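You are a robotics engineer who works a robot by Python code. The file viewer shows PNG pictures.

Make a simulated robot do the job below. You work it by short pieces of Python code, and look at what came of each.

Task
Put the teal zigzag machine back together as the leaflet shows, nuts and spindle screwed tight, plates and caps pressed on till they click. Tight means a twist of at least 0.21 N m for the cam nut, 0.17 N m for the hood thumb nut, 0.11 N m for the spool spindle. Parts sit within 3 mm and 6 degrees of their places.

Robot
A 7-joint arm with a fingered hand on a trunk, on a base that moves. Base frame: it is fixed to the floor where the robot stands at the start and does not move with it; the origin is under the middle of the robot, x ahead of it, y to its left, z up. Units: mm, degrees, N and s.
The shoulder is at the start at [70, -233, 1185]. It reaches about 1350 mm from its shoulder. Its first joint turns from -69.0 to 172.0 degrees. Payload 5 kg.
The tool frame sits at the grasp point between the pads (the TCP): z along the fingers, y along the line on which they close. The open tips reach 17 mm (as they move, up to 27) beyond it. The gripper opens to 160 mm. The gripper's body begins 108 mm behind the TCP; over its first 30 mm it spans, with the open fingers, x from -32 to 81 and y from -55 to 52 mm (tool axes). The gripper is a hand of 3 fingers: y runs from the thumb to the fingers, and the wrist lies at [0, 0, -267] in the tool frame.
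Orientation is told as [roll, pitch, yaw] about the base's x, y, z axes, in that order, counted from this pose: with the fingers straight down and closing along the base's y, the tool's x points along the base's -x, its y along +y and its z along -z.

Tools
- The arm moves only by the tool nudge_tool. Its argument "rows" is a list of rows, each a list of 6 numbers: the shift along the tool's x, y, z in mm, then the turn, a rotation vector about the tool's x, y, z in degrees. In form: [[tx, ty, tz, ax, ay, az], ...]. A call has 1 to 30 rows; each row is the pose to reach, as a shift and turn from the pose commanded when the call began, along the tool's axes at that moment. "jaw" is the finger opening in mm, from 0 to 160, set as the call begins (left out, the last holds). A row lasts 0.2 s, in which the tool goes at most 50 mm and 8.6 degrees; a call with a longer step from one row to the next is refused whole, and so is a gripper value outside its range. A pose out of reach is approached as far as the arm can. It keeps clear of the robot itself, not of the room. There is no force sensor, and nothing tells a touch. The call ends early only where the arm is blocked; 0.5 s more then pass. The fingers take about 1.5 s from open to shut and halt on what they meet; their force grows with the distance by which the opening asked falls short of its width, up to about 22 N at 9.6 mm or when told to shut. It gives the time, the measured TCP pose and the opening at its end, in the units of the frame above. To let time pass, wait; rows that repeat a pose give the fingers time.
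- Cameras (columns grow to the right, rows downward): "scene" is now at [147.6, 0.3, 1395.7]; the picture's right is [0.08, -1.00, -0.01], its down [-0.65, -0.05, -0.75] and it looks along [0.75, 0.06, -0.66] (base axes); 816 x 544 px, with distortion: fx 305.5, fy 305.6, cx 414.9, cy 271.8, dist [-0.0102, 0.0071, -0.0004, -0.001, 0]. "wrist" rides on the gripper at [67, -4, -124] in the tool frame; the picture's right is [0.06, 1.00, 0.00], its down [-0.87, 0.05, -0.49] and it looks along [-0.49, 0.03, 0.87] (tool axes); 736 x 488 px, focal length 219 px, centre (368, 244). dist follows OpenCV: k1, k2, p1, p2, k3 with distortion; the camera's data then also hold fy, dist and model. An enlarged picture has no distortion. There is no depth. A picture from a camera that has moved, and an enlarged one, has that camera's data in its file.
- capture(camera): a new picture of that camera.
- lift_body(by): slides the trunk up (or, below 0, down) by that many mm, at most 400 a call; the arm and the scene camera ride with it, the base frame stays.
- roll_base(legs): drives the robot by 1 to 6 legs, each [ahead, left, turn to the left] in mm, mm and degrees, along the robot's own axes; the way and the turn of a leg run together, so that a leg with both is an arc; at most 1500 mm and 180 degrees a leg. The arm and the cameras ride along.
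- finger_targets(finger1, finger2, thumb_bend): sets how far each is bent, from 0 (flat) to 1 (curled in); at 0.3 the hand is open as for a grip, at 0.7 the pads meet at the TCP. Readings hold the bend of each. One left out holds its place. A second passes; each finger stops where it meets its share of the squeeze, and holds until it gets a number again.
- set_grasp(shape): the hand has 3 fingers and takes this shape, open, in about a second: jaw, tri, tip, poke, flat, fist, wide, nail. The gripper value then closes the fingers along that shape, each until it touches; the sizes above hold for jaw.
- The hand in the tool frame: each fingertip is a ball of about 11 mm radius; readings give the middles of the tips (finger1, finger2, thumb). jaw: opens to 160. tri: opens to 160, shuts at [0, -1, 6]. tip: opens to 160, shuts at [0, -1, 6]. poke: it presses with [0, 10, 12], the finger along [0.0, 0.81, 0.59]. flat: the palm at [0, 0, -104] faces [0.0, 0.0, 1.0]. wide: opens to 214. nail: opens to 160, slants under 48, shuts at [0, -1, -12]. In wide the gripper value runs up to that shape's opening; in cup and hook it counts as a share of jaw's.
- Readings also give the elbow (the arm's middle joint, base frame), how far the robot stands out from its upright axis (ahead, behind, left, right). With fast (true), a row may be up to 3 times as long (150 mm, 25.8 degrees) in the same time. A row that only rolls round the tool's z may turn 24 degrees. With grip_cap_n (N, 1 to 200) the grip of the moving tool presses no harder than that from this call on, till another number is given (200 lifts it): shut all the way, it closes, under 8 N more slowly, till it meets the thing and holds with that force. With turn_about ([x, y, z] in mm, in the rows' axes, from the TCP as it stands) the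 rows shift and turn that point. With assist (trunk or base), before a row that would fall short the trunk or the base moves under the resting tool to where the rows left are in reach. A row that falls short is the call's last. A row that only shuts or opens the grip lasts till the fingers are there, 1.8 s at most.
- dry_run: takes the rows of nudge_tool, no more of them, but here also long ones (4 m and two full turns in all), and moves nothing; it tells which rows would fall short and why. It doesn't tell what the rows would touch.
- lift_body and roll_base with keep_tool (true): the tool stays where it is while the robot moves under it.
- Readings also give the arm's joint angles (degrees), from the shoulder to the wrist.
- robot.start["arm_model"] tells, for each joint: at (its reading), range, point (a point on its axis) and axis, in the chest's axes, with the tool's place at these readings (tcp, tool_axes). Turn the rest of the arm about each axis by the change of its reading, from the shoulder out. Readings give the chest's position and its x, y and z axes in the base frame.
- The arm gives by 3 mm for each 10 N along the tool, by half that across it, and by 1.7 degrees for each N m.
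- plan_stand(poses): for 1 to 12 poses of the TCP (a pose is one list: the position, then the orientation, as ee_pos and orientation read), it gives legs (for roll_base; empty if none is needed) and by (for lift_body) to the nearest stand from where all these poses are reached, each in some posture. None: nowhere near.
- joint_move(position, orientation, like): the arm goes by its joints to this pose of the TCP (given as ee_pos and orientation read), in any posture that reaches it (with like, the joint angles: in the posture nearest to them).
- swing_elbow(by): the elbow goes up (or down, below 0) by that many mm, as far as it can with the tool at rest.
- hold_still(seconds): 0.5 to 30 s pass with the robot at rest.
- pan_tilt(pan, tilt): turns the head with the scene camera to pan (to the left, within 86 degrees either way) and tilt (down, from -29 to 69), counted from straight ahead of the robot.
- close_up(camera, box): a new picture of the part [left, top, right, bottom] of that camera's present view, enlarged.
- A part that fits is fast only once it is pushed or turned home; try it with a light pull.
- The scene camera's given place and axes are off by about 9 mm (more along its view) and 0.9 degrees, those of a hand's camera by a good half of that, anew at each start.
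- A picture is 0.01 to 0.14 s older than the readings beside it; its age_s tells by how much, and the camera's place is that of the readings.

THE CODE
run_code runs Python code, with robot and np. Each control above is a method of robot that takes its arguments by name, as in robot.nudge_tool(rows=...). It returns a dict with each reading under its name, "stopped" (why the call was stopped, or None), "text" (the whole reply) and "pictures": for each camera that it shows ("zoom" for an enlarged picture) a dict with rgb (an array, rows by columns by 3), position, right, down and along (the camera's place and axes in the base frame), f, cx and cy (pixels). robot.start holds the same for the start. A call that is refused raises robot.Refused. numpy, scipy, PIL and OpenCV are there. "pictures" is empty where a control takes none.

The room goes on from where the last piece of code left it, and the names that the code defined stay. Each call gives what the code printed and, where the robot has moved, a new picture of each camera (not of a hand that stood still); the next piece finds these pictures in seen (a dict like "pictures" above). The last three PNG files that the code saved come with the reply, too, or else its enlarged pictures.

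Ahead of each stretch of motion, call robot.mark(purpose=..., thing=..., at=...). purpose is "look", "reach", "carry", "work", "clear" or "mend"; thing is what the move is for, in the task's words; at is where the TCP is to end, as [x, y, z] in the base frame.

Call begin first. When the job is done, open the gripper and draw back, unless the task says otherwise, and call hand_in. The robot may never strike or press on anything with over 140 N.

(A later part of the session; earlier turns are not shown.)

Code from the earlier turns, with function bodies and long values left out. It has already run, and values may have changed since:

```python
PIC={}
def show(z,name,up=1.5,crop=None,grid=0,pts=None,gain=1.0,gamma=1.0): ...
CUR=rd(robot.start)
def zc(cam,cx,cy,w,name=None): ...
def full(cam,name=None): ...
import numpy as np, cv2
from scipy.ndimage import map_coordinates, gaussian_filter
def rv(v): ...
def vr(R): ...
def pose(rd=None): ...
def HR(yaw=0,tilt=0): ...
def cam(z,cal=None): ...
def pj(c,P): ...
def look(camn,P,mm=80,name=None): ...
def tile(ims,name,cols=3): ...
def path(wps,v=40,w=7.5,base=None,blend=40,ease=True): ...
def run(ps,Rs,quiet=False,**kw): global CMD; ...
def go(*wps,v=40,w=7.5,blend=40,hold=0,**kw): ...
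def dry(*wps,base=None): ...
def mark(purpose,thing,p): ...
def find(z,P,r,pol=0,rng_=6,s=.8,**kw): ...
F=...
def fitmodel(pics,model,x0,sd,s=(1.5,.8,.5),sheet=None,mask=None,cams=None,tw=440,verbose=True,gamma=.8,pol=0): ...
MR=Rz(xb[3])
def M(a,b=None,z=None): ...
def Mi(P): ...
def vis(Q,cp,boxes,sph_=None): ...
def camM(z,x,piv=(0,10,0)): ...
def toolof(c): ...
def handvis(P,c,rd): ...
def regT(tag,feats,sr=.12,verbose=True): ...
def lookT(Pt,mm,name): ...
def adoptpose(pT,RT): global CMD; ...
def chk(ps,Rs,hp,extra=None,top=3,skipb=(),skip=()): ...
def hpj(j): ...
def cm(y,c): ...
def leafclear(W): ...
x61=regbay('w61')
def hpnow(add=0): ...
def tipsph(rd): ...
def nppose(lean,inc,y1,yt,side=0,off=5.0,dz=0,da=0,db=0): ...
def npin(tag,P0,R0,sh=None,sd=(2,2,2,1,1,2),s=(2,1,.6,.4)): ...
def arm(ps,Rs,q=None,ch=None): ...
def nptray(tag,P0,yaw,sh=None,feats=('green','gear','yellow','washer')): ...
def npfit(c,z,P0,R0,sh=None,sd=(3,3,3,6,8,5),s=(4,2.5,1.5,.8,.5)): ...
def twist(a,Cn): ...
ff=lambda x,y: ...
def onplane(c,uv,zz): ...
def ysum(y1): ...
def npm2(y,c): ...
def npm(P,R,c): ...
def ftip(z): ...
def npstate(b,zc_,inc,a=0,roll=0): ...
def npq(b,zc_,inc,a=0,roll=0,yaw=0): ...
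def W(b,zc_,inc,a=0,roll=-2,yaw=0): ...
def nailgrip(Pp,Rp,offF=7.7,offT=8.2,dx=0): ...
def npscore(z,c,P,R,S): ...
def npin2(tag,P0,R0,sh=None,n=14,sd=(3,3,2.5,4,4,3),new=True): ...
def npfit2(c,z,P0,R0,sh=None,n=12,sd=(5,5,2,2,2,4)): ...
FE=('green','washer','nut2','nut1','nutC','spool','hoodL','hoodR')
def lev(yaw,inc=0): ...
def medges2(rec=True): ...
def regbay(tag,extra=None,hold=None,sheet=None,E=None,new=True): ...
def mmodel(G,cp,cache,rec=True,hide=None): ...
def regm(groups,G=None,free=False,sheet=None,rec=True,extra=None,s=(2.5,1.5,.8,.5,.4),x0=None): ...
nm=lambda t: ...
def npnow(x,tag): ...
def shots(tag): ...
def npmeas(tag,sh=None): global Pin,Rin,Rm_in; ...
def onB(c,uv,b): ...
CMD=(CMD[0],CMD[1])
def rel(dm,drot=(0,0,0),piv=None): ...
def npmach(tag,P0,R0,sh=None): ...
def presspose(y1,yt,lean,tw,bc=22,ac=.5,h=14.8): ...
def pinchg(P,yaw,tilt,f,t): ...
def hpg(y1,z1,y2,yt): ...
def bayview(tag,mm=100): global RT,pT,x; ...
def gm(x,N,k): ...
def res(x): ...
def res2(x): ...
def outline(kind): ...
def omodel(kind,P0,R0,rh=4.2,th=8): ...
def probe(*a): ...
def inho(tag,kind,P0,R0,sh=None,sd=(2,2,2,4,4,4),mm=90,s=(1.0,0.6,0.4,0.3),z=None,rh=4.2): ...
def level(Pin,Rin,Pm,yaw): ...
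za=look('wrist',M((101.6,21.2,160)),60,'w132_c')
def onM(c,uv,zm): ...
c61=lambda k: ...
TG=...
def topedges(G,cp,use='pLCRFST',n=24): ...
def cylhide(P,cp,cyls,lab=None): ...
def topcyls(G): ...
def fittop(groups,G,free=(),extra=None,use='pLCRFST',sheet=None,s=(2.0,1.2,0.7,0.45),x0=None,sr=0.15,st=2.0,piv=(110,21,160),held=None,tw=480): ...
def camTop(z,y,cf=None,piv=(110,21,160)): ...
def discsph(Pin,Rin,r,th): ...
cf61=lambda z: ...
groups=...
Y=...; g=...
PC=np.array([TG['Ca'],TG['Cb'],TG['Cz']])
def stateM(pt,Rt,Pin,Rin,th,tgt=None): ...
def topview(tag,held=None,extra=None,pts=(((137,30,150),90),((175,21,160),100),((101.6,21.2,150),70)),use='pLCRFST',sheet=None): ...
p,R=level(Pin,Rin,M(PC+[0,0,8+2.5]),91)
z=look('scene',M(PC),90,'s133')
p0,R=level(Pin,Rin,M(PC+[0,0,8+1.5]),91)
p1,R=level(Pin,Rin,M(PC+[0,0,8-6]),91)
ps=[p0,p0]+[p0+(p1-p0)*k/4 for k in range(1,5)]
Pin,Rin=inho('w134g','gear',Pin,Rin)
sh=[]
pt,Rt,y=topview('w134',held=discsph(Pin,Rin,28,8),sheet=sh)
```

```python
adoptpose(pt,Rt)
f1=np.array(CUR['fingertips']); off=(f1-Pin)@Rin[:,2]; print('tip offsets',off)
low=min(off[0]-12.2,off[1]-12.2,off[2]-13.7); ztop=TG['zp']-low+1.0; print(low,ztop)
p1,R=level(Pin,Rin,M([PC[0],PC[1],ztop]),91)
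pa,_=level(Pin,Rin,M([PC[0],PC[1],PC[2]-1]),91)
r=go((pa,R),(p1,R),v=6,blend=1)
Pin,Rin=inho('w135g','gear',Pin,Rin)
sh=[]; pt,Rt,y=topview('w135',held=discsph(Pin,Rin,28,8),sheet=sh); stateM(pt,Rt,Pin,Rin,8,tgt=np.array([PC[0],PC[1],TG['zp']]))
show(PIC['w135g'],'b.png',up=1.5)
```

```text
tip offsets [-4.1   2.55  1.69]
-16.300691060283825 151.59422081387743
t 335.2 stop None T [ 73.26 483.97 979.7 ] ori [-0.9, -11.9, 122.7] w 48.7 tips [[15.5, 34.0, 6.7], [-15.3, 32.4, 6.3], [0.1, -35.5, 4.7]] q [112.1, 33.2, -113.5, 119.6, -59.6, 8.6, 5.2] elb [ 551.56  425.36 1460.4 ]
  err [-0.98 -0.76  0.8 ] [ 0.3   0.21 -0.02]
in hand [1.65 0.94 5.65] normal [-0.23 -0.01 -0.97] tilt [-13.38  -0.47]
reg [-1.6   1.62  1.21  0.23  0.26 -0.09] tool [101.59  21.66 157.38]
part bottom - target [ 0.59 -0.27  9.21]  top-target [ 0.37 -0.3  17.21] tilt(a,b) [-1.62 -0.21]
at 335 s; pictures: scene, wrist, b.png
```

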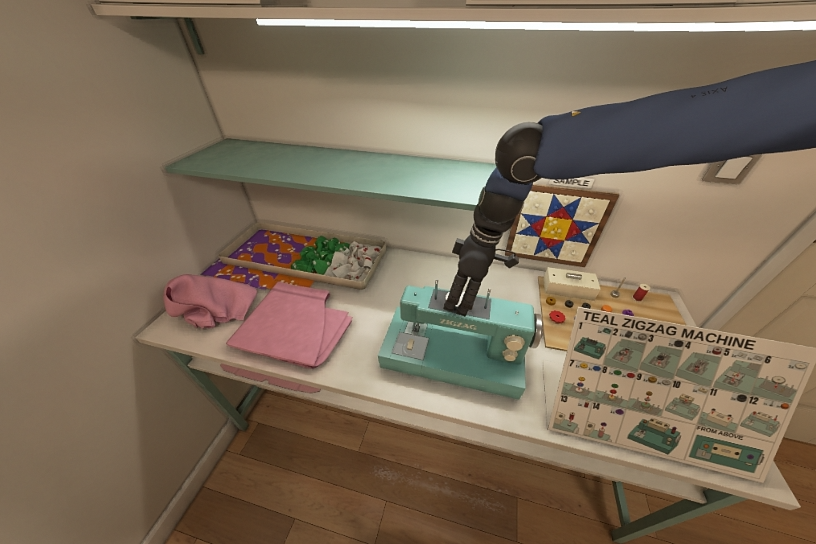

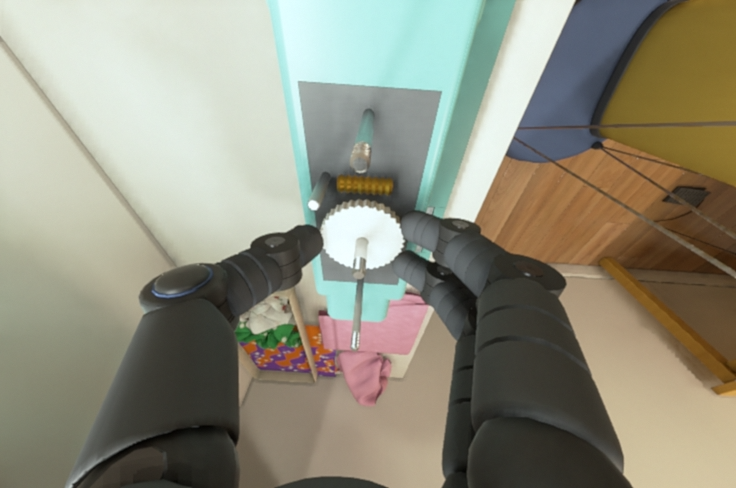

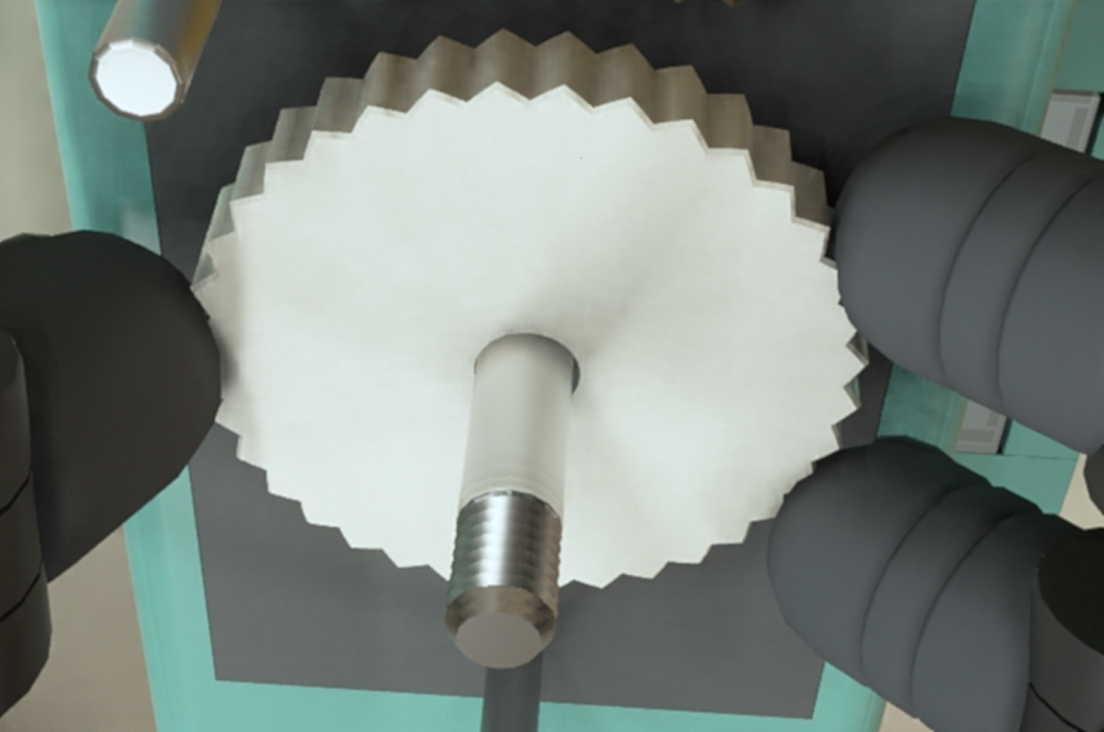

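```python
adoptpose(pt,Rt)
hov=np.array([448.5,677,815.])
wps=[(pt+[0,0,1],Rt),(pt+[3,0,75],Rt),([300,600,1060],HR(91,4)),([430,665,920],HR(91,0)),(hov,HR(91,0))]
d=dry(*wps); ps,Rs=path(wps[1:]); print(chk(ps,Rs,hpj(58),top=3)); A=arm(ps,Rs); print(min(leafclear(a[3]) for a in A), np.round(A[-1][0]))
if 'every row is in reach' in d['text']:
    mark('clear','white gear',pt+[3,0,75])
    r=run([pt+[0,0,0.5]]*2,[Rt]*2,jaw=58)
    zq=lookT([0,0,14],90,'w136g')
    mark('reach','blue cam',hov)
    r=go(*wps[1:],blend=30)
    z=look('scene',M((101.6,21,140)),70,'s136'); tile([zq['rgb'],z['rgb'][:488,:736]],'a.png',cols=2)
    zw=full('wrist','w137'); show(zw,'b.png',up=2)
```

```text
every row is in reach
fingertips at the last pose, as now bent (base frame): [[791.0, -57.0, 809.0], [776.0, -31.0, 809.0], [842.0, -7.0, 811.0]]
[(13.5, 'f1tip', 'arm', 1), (16.6, 'f1tip', 'postR', 4), (22.0, 'thd', 'foll', 1)]
181.6382371021153 [ 106.   48. -132.   91.  -60.   10.  -39.]
t 336.4 stop None T [ 73.43 484.45 980.4 ] ori [-0.8, -12.0, 122.7] w 57.1 tips [[14.8, 39.2, 5.7], [-15.1, 39.3, 6.4], [-0.1, -39.9, 4.9]] q [112.1, 33.1, -113.4, 119.6, -59.6, 8.7, 5.2] elb [ 551.96  423.71 1461.7 ]
  err [-0.59  0.26  1.17] [ 0.1   0.24 -0.02]
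t 340.5 stop None T [447.65 679.37 815.8 ] ori [-0.3, -0.3, 122.7] w 57.0 tips [[15.1, 39.6, 6.8], [-15.1, 39.3, 6.4], [-0.1, -39.9, 4.9]] q [103.3, 50.0, -125.5, 91.9, -64.2, 7.3, -40.3] elb [ 697.14  372.67 1358.5 ]
  err [-0.85  2.37  0.8 ] [0.29 0.31 0.1 ]
at 340 s; pictures: scene, wrist, a.png, b.png
```

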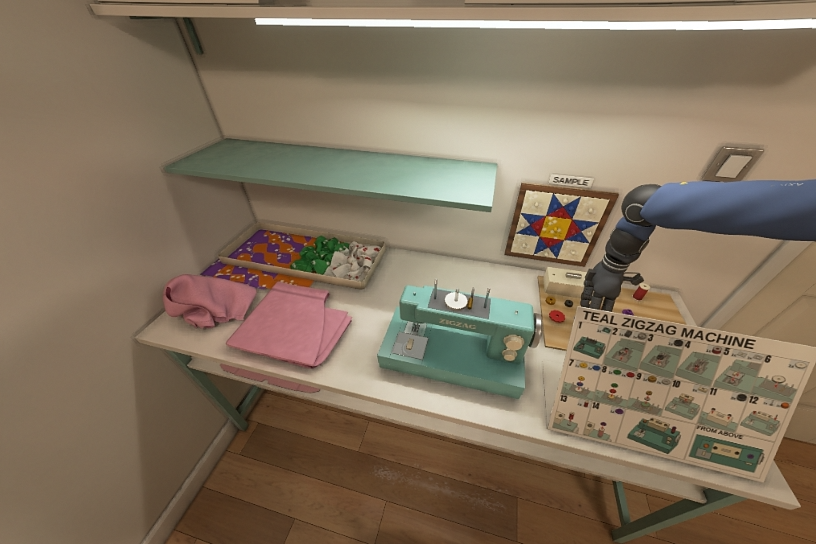

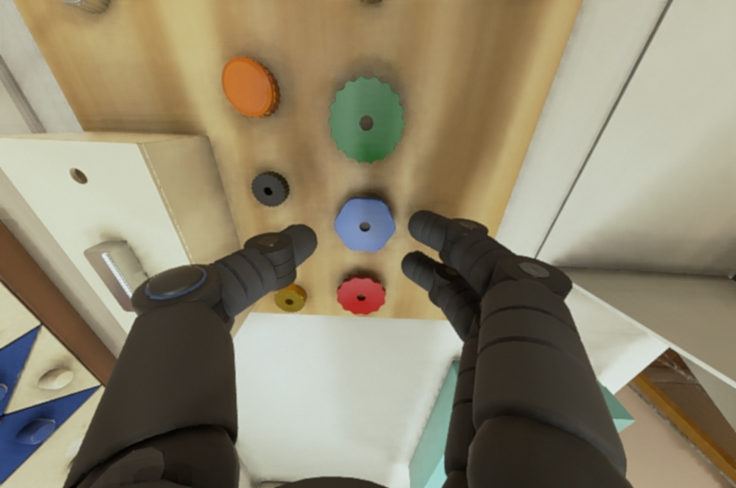

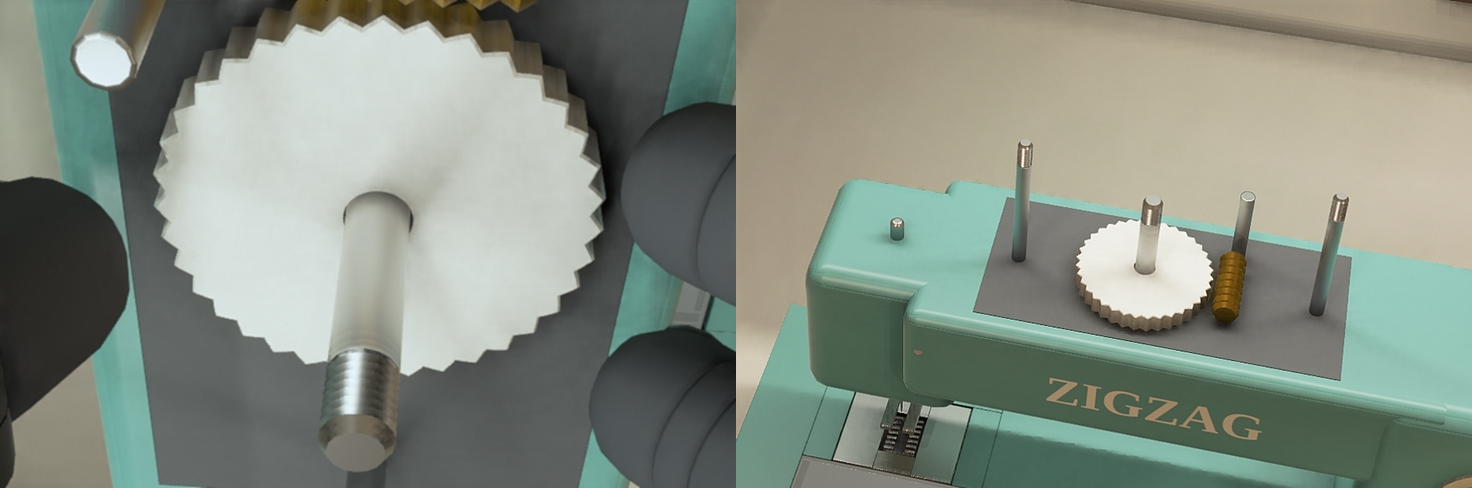

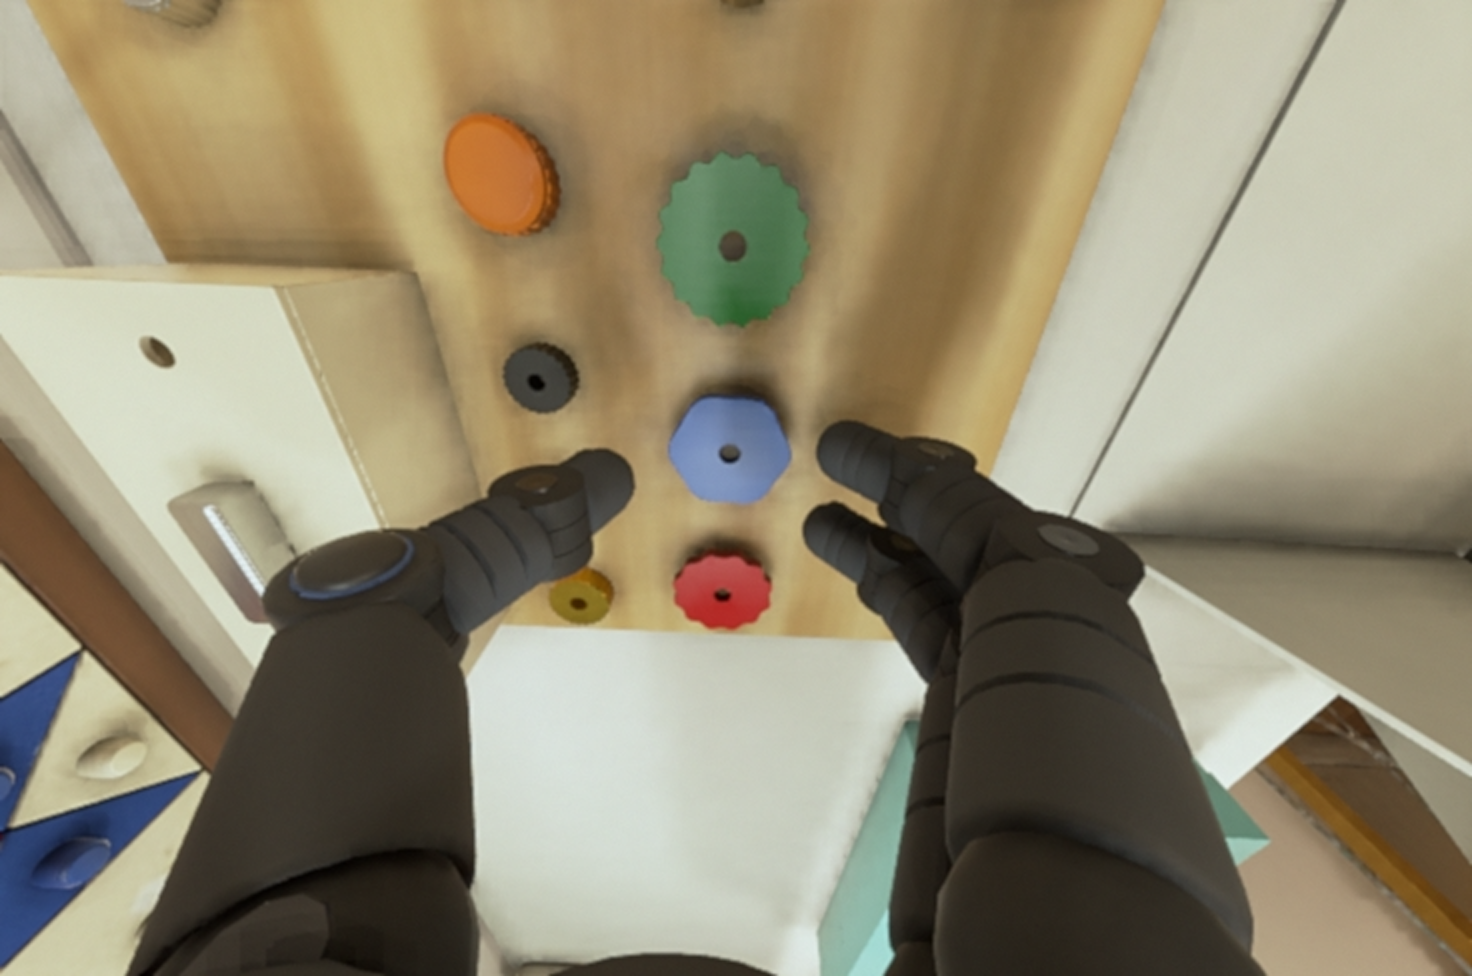

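```python
fx=regT('w137',FE+('red',)); c=fx(PIC['w137']); pt,Rt=toolof(c); print(pt,vr(Rt@HR(91,0).T))
def camfit(z,c,N,P0,r0=23,a=1,R0=np.eye(3),sd=(3,3,0.2,0.2,0.2,10,1,0.5),sheet=None,ph=None):
    th=np.linspace(0,2*np.pi,144,endpoint=False)
    t=np.linspace(0,2*np.pi,32,endpoint=False); H=np.c_[4.3*np.cos(t),4.3*np.sin(t),0*t]; Ht=np.c_[-np.sin(t),np.cos(t),0*t]
    def m(x,c):
        R=rv(np.array([x[3],x[4],0.]))@R0@rv(np.array([0,0,x[5]])); O=P0+x[:3]
        rr=r0+x[6]+(a+x[7])*np.cos(N*th); dr=-(a+x[7])*N*np.sin(N*th)
        P=np.c_[rr*np.cos(th),rr*np.sin(th),0*th]; Tn=np.c_[dr*np.cos(th)-rr*np.sin(th),dr*np.sin(th)+rr*np.cos(th),0*th]; Tn/=np.linalg.norm(Tn,axis=1)[:,None]
        return [np.array([O+P@R.T,Tn@R.T]),np.array([O+H@R.T,Ht@R.T])]
    # phase by colour: which turn puts the lobes' tips on the part
    if ph is None:
        img=z['rgb'].astype(float); best=[]
        def col(P):
            uv=pj(c,P); return np.stack([map_coordinates(img[...,k],[uv[:,1],uv[:,0]],order=1,mode='nearest') for k in range(3)],1)
        ref=col(P0+np.c_[14*np.cos(th),14*np.sin(th),0*th]@R0.T); ref=np.median(ref/ref.sum(1)[:,None],0)
        q=col(P0+np.c_[r0*np.cos(th),r0*np.sin(th),0*th]@R0.T); d=np.linalg.norm(q/q.sum(1)[:,None]-ref,axis=1)
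        ph=np.degrees(np.angle(np.sum(-(d-d.mean())*np.exp(1j*N*th))))/N
    x0=np.zeros(8); R0=R0@rv(np.array([0,0,ph]))
    x=fitmodel([z],m,x0,sd,s=(1.2,0.7,0.4,0.3),cams=[c],sheet=sheet,mask=lambda P,c:handvis(P,c,z['rd']),tw=600,verbose=False)
    R=rv(np.array([x[3],x[4],0.]))@R0@rv(np.array([0,0,x[5]]))
    print('P',P0+x[:3],'tilt',np.degrees(np.arcsin(R[:2,2])),'lobe at',round(np.degrees(np.arctan2(R[1,0],R[0,0])),1),'r0,a',round(r0+x[6],2),round(a+x[7],2))
    return P0+x[:3],R,(N,r0+x[6],a+x[7])
sh=[]; DISC={}
for nm_,N in (('blue',6),('red',12),('green',18)):
    z=look('wrist',F[nm_][0],70,'w137_'+nm_); cz=fx(z)
    f=find
    DISC[nm_]=camfit(z,cz,N,F[nm_][0].copy(),sheet=sh)
tile(sh,'a.png')
```

```text
regT [ 2.56  0.05  0.78  0.16 -0.18  0.1 ] [('green', 1.0), ('nut2', 1.1), ('nutC', 0.7), ('hoodR', 0.6), ('red', 6.7)]
[449.93 678.89 814.69] [0.42 0.12 0.18]
P [449.07 677.06 781.05] tilt [0.04 0.29] lobe at -28.5 r0,a 22.59 0.99
P [375.95 675.33 780.86] tilt [-0.46 -0.29] lobe at -12.7 r0,a 22.63 0.95
P [518.92 681.14 781.13] tilt [ 0.64 -0.25] lobe at -7.7 r0,a 22.68 0.92
at 340 s; pictures: a.png
```

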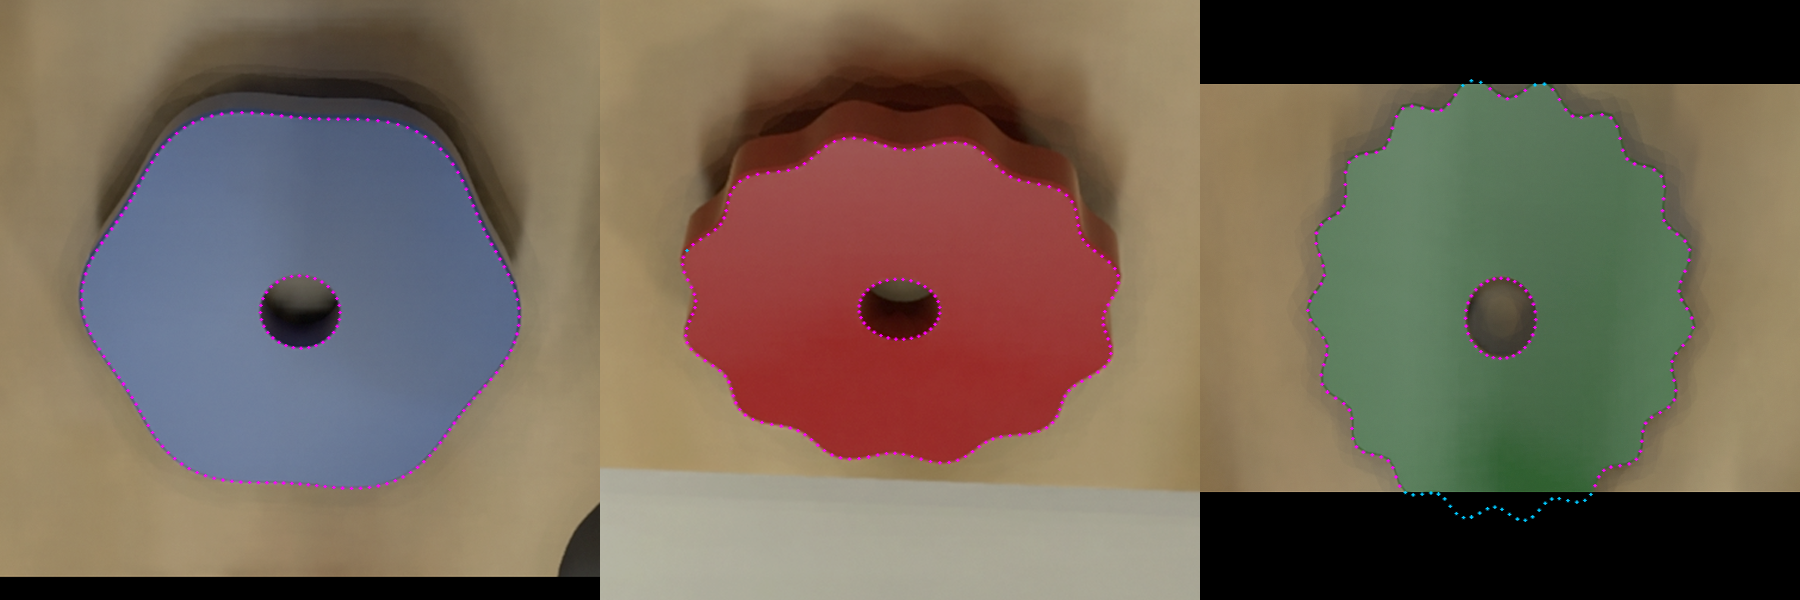

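```python
fx=regT('w137',FE); c=fx(PIC['w137']); pt,Rt=toolof(c); print(pt,vr(Rt@HR(91,0).T))
for nm_,N in (('blue',6),('red',12),('green',18)):
    z=PIC['w137_'+nm_]; DISC[nm_]=camfit(z,fx(z),N,F[nm_][0].copy())
z7=zc('scene',585,385,70,'s137_7'); show(z7,'a.png',up=2,grid=50)
z8=zc('scene',630,392,70,'s137_8'); show(z8,'b.png',up=2,grid=50)
```

```text
regT [ 2.62  0.32  1.05  0.05 -0.15  0.09] [('green', 0.9), ('nut2', 0.5), ('nutC', 1.0), ('hoodR', 0.7)]
[449.93 678.91 814.99] [0.3  0.15 0.18]
P [448.92 677.02 781.09] tilt [0.05 0.37] lobe at -28.5 r0,a 22.64 0.99
P [375.62 675.28 780.9 ] tilt [-0.43 -0.18] lobe at -12.7 r0,a 22.67 0.95
P [518.89 681.1  781.15] tilt [ 0.63 -0.19] lobe at -7.7 r0,a 22.72 0.92
at 340 s; pictures: a.png, b.png
```

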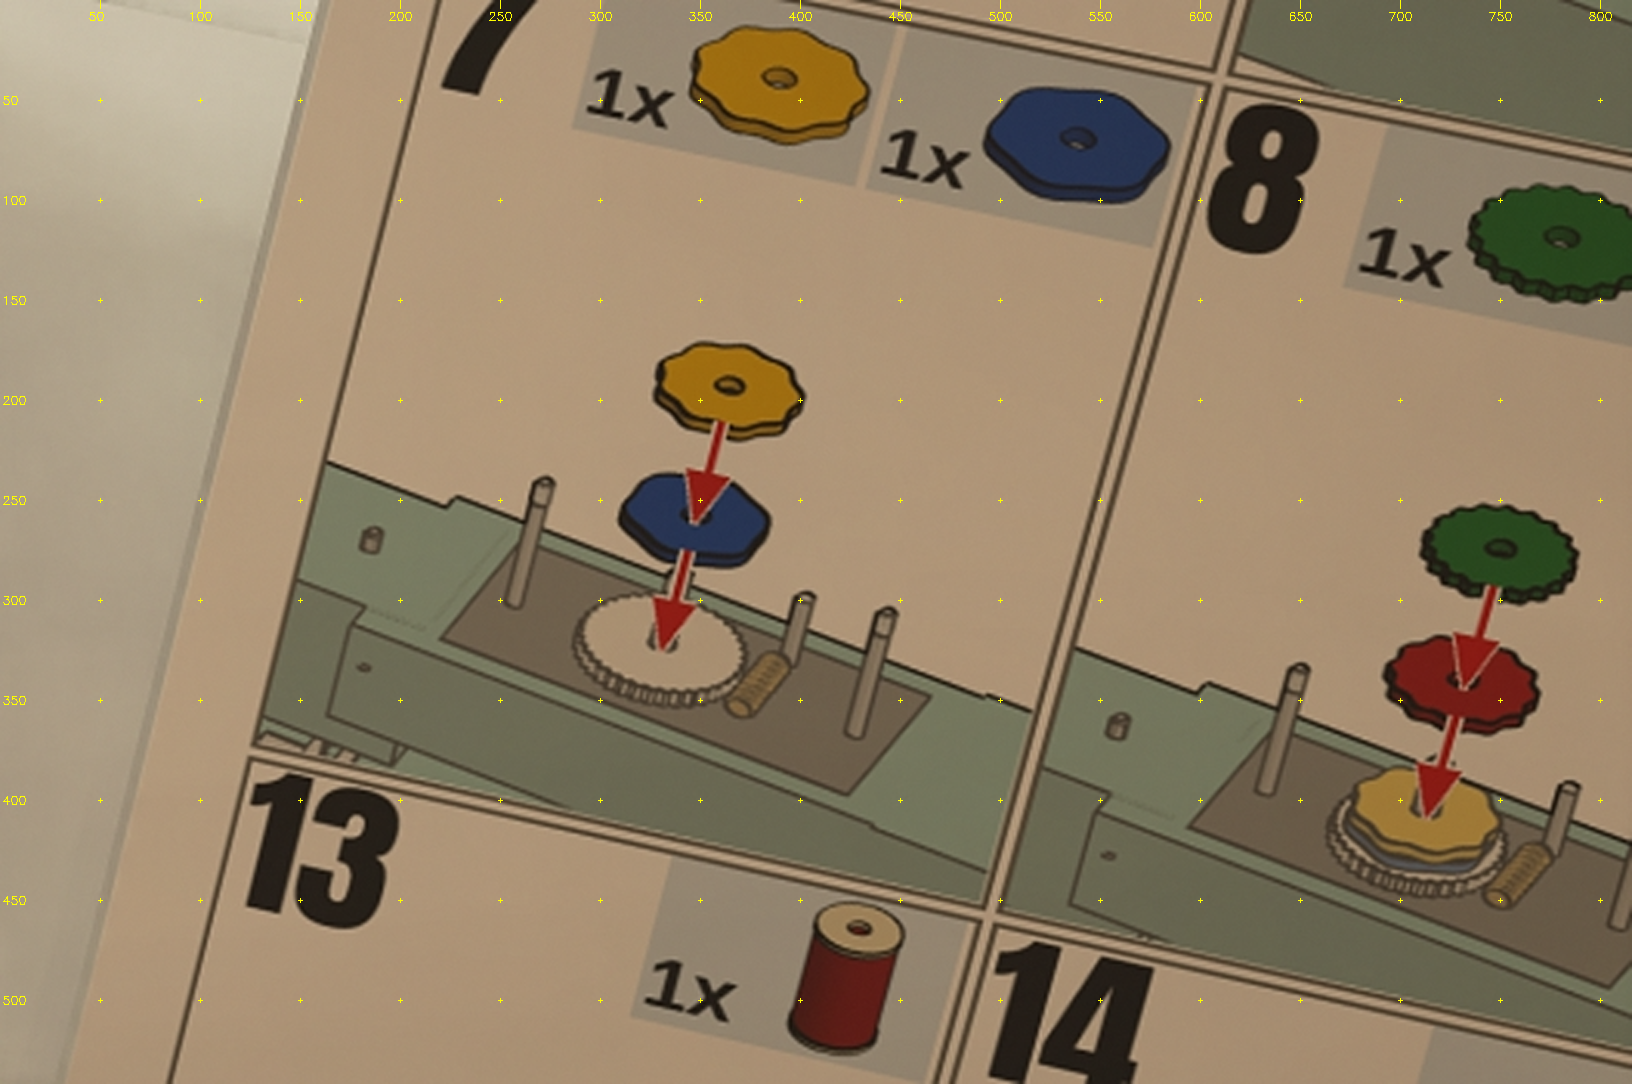

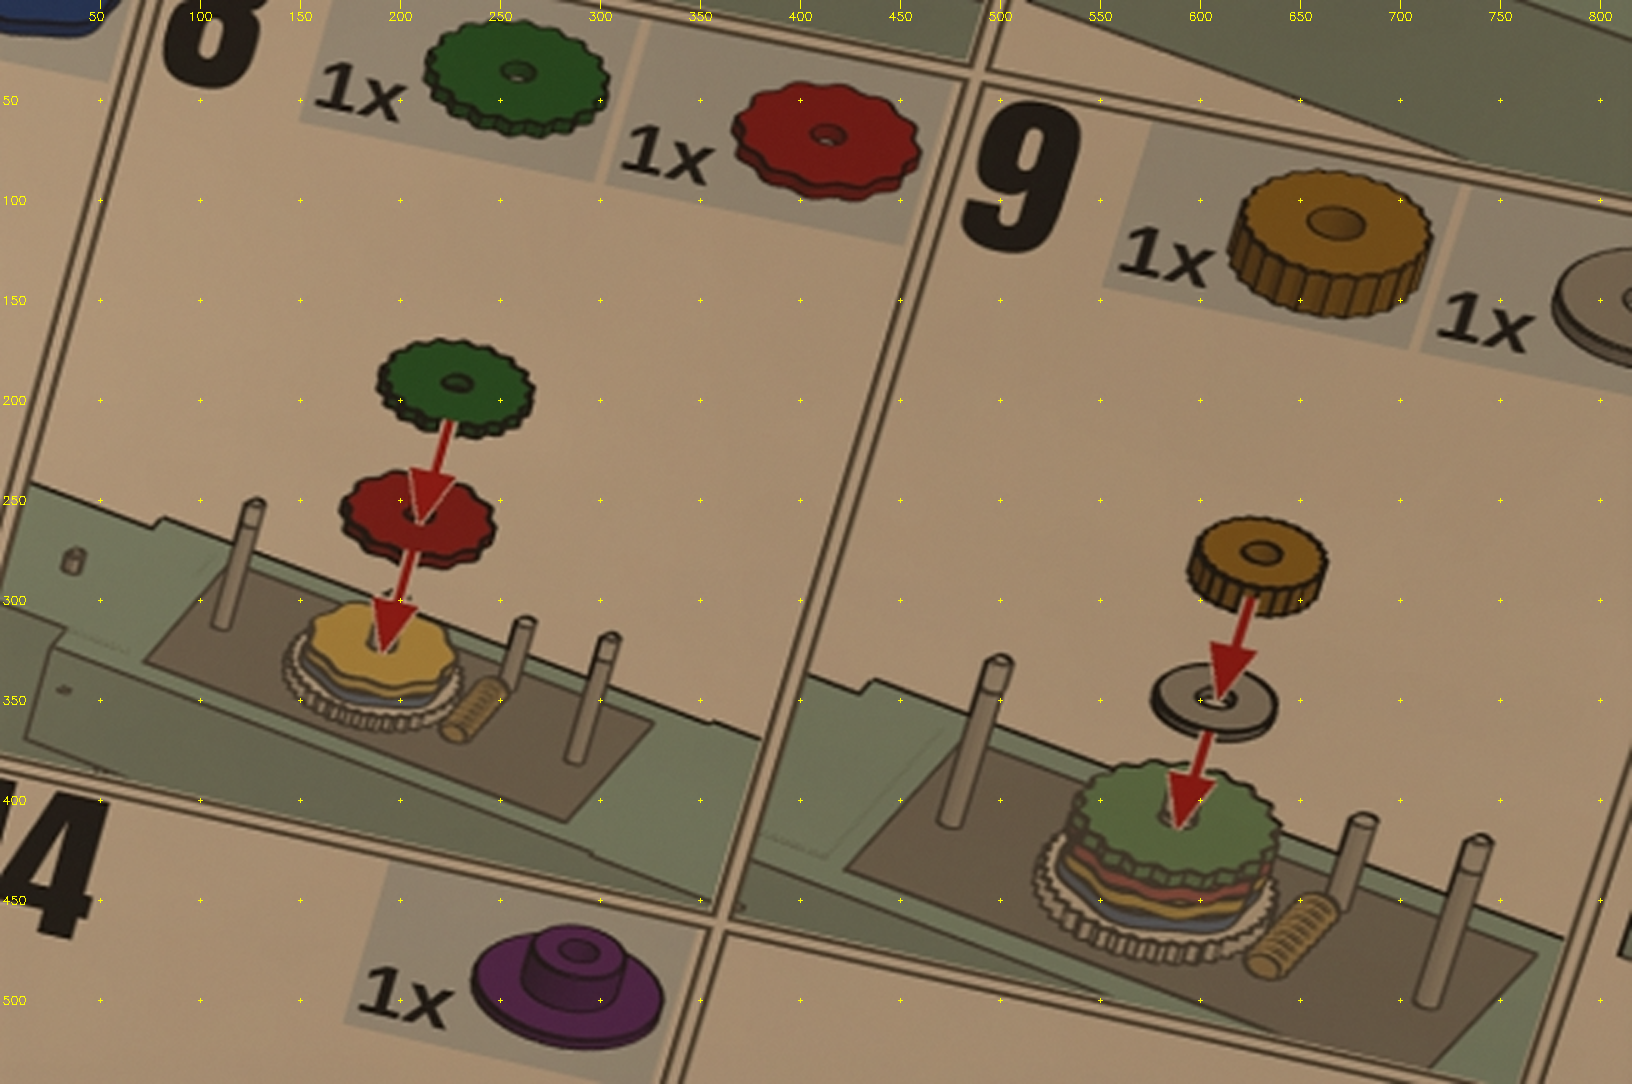

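```python
from PIL import Image, ImageDraw
def rectify(z,ctr,A,half=32,res=0.15):
    g=np.arange(-half,half,res); aa,bb=np.meshgrid(g,-g)
    uv=np.array(ctr)+aa[...,None]*A[0]+bb[...,None]*A[1]
    im=np.stack([map_coordinates(z['rgb'][...,k].astype(float),[uv[...,1],uv[...,0]],order=3) for k in range(3)],-1)
    im=Image.fromarray(np.clip(im*1.5,0,255).astype(np.uint8)); d=ImageDraw.Draw(im); n=len(g)
    for an in range(0,360,10):
        L=(26,31) if an%30==0 else (28,30)
        d.line([(n/2+l/res*np.cos(np.radians(an)),n/2-l/res*np.sin(np.radians(an))) for l in L],fill=(0,255,255) if an%90==0 else (255,255,255))
    return np.array(im)
A7=np.array([[204/146,79/146],[42/68,-50/68]])
A8=np.array([[(283-72)/146,(411-331)/146],[(327-283)/68,(360-411)/68]])
A9=np.array([[(768-478)/146,(477-374)/146],[(478-422)/68,(374-434)/68]])
tile([rectify(z7,(347.5,257),A7),rectify(z7,(365,193),A7),rectify(z8,(210,257),A8),rectify(z8,(229,191.5),A8),rectify(z8,(192,321),A8),rectify(z8,(589,408),A9)],'a.png')
```

```text
at 340 s; pictures: a.png
```

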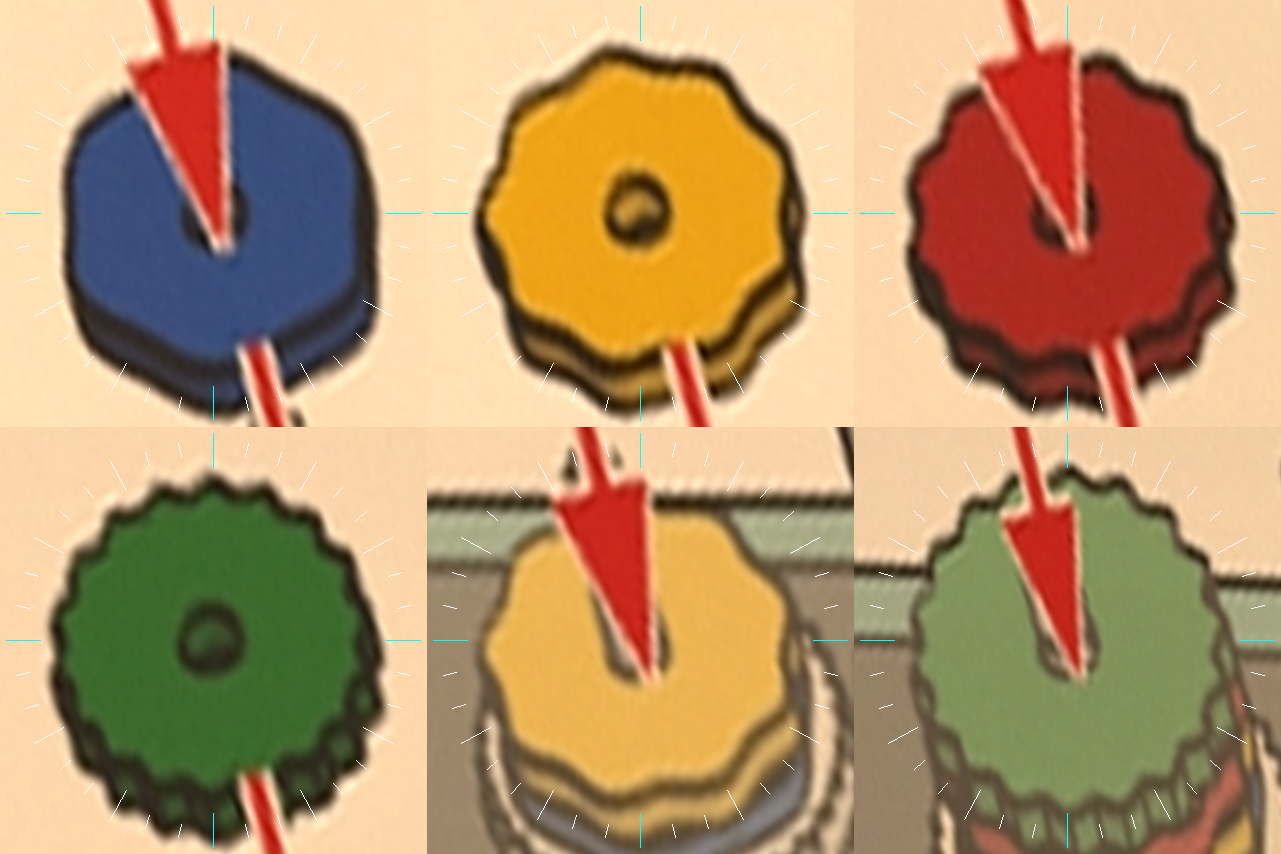

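```python
F['red']=(DISC['red'][0].copy(),4.2,1); F['blue']=(DISC['blue'][0].copy(),4.2,1)
def tipsat(pt,Rt): return np.array([pt+Rt@np.array(t) for t in CUR['fingertips']])
def trayreg(tag,feats,Rn=None):
    global fx
    fx=regT(tag,feats); c=fx(PIC[tag]); pt,Rt=toolof(c)
    print('tool',pt,None if Rn is None else vr(Rt@Rn.T)); return pt,Rt
adoptpose(pt,Rt)
Rg=HR(92.3,0); tg=DISC['blue'][0]-Rg@np.array([0,1.7,0]); tg[2]=787.6
mark('reach','blue cam',tg)
r=go((tg,Rg),v=10,jaw=53,grip_cap_n=4)
pt,Rt=trayreg('w138',FE+('red',),Rg); print(pt-tg); print(tipsat(pt,Rt))
z=lookT([0,0,8],100,'w138g'); show(z,'a.png',up=1.3)
```

```text
t 341.9 stop None T [447.37 678.14 788.  ] ori [0.4, -0.4, 123.8] w 52.9 tips [[14.8, 36.7, 6.6], [-14.9, 36.5, 6.1], [-0.5, -38.5, 5.4]] q [101.0, 49.3, -125.6, 90.5, -62.8, 7.0, -41.7] elb [ 689.22  379.07 1342.8 ]
  err [-1.48 -0.58  0.4 ] [-0.42  0.38 -0.1 ]
regT [ 1.94  0.14  0.04  0.05 -0.14  0.08] [('green', 0.6), ('nut2', 1.9), ('nutC', 0.7), ('red', 0.6)]
tool [448.88 677.87 787.73] [-0.4   0.13 -0.13]
[ 0.04 -0.84  0.13]
[[465.05 641.72 781.35]
 [435.37 640.79 781.92]
 [446.91 716.29 782.07]]
at 342 s; pictures: scene, wrist, a.png
```

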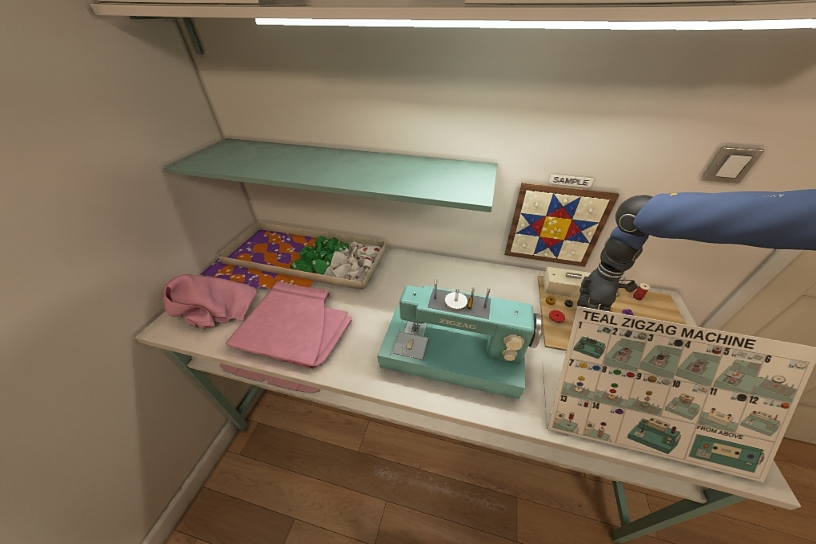

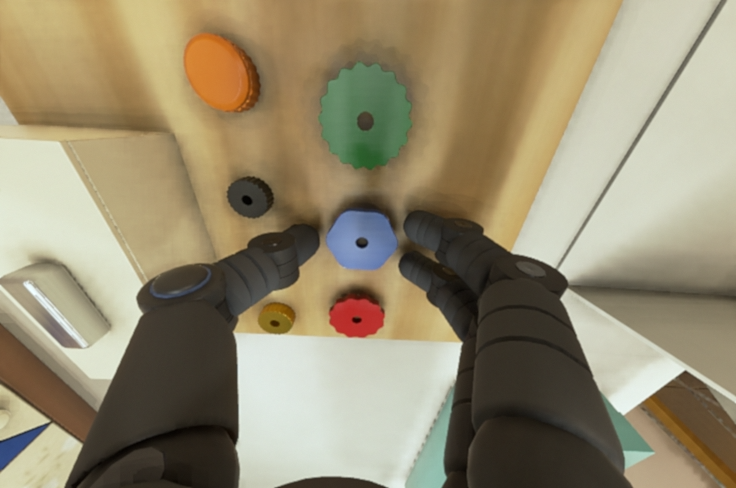

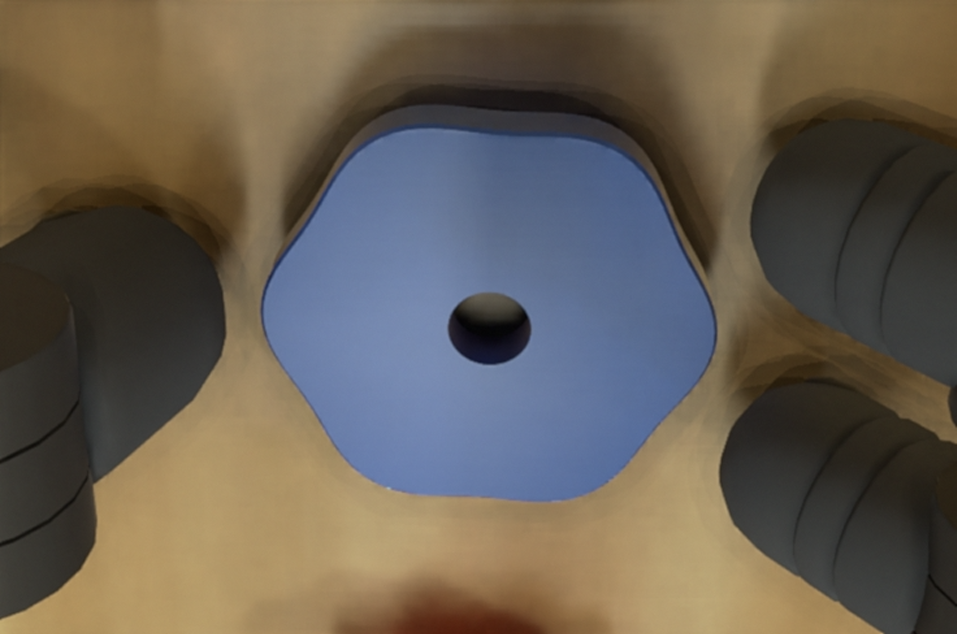

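```python
adoptpose(pt,Rt)
r=go((pt+[0,0.5,-0.3],Rt),jaw=0,grip_cap_n=4)
P0,R0,KB=DISC['blue']
Pin=Rt.T@(P0-pt); Rin=Rt.T@R0; print(Pin)
sh=[]; Pin,Rin=inho('w139g',KB,Pin,Rin,sh,mm=80,rh=4.3); tile(sh,'a.png',cols=1)
print((np.array(CUR['fingertips'])-Pin)@Rin[:,2])
```

```text
t 343.0 stop None T [447.31 678.05 788.1 ] ori [0.4, -0.4, 123.8] w 40.4 tips [[15.3, 32.2, 6.6], [-14.8, 32.6, 5.8], [0.0, -32.2, 4.9]] q [101.0, 49.3, -125.6, 90.5, -62.8, 7.0, -41.6] elb [ 689.22  378.12 1340.6 ]
  err [-1.57 -0.32  0.67] [-0.02  0.26  0.03]
[0.02 0.81 6.65]
in hand [0.16 2.43 6.48] normal [-0.01  0.03 -1.  ] tilt [-0.6   1.47]
[0.48 1.61 0.69]
at 343 s; pictures: scene, wrist, a.png
```

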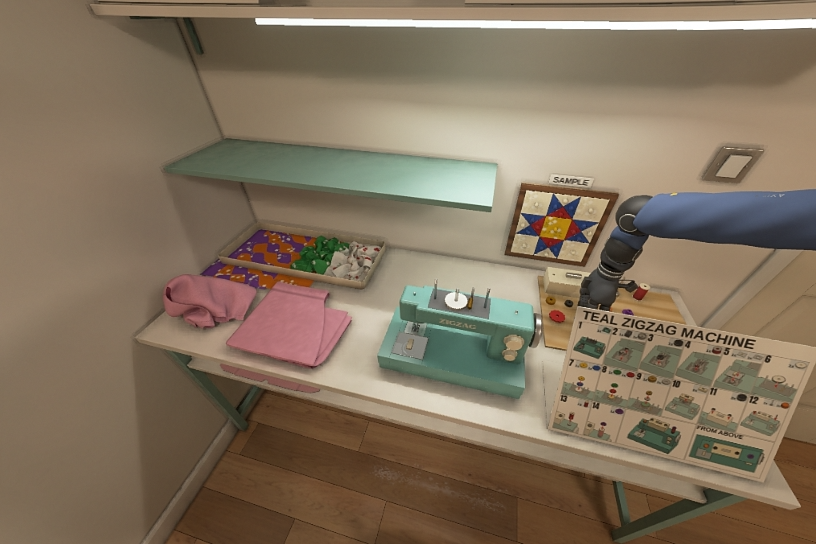

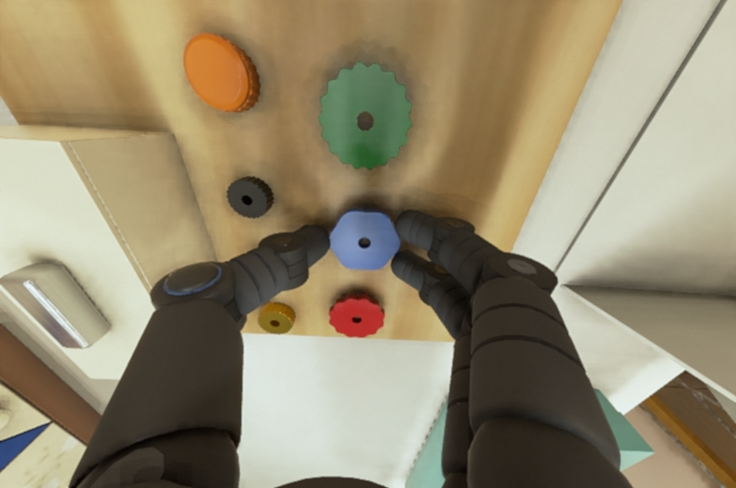

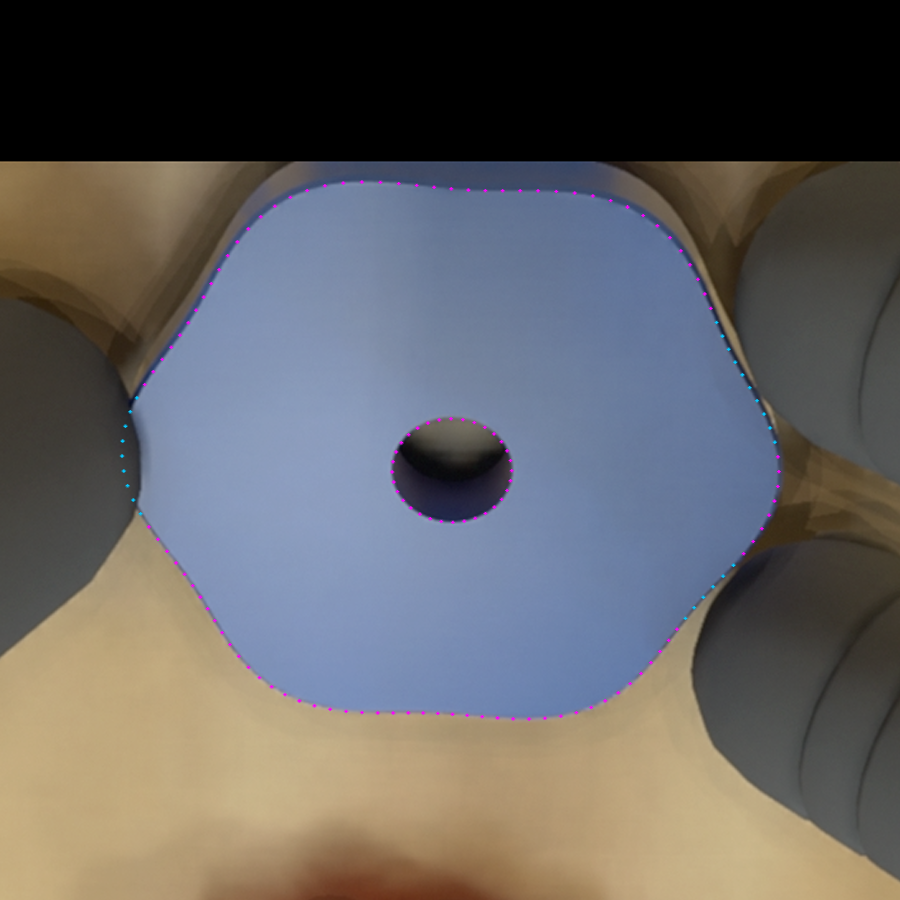

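```python
def yawfor(Rin,N,y0=91):
    R=MR.T@HR(y0,0)@Rin; an=np.degrees(np.arctan2(R[1,0],R[0,0])); per=360/N
    return y0+((180/N-an+per/2)%per-per/2)
def carry_disc(name,Pin,Rin,th,yaw,h=5,r=24):
    p,R=level(Pin,Rin,M(PC+[0,0,th+h]),yaw); p0,R0=CMD
    wps=[(p0+[0,0,45],R0),([0.5*p0[0]+170,0.5*p0[1]+300,1010],R0),(p+[130,45,62],R),(p+[0,0,48],R),(p,R)]
    d=dry(*wps); ps,Rs=path(wps); ex=np.array([[*(Pin+Rin@np.array([(r-4)*np.cos(t),(r-4)*np.sin(t),-th/2])),5.] for t in np.linspace(0,6.28,12)])
    print(chk(ps[2:-2],Rs[2:-2],hpnow(),top=3)); A=arm(ps,Rs); print(min(leafclear(a[3]) for a in A), np.round(A[-1][0]))
    q=np.array([Mi(pp+RR@(Pin-th*Rin[:,2])) for pp,RR in zip(ps,Rs)]); near=np.hypot(q[:,0]-171.5,q[:,1]-21.1)<r+12
    print('part over postR by',(q[near,2]-199.2).min() if near.any() else None)
    assert 'every row is in reach' in d['text']
    mark('carry',name,p)
    return go(*wps,blend=30)
yw=yawfor(Rin,6); print(yw)
r=carry_disc('blue cam',Pin,Rin,6.5,yw)
sh=[]; Pin,Rin=inho('w140g',KB,Pin,Rin,sh,mm=90,rh=4.3)
pt,Rt,y=topview('w140',held=discsph(Pin,Rin,24,7),extra=[(PC[0],PC[1],134,143,29,None)],sheet=sh); stateM(pt,Rt,Pin,Rin,6.5)
tile([np.array(Image.fromarray(np.array(q)).resize((480,480))) for q in sh],'a.png',cols=4)
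```

```text
91.04220503808449
every row is in reach
fingertips at the last pose, as now bent (base frame): [[431.0, 164.0, 1012.0], [415.0, 189.0, 1012.0], [477.0, 211.0, 1012.0]]
[(37.0, 'f1tip', 'postR', 13), (42.1, 'f2tip', 'postC', 14), (50.4, 'f1tip', 'tray', 1)]
174.48854005579452 [ 113.   27. -109.  114.  -74.   17.    5.]
part over postR by 41.16524365953177
t 347.7 stop None T [  71.24  486.04 1019.1 ] ori [1.3, -0.6, 122.6] w 40.4 tips [[15.2, 30.5, 5.5], [-15.4, 31.4, 5.7], [0.0, -32.2, 4.9]] q [116.3, 25.3, -113.7, 114.6, -68.7, 17.5, 6.5] elb [ 479.03  428.65 1511.4 ]
  err [-2.76 -0.18 -0.28] [ -41.13 -175.11    4.1 ]
in hand [1.   2.16 5.31] normal [-0.    0.02 -1.  ] tilt [-0.12  1.06]
reg [-1.39 -1.06  0.81  0.13  0.22  0.03] tool [ 99.58  24.24 195.86]
part bottom - target [-1.18  0.82  3.99]  top-target [-1.15  0.86 10.49] tilt(a,b) [0.29 0.35]
at 348 s; pictures: scene, wrist, a.png
```

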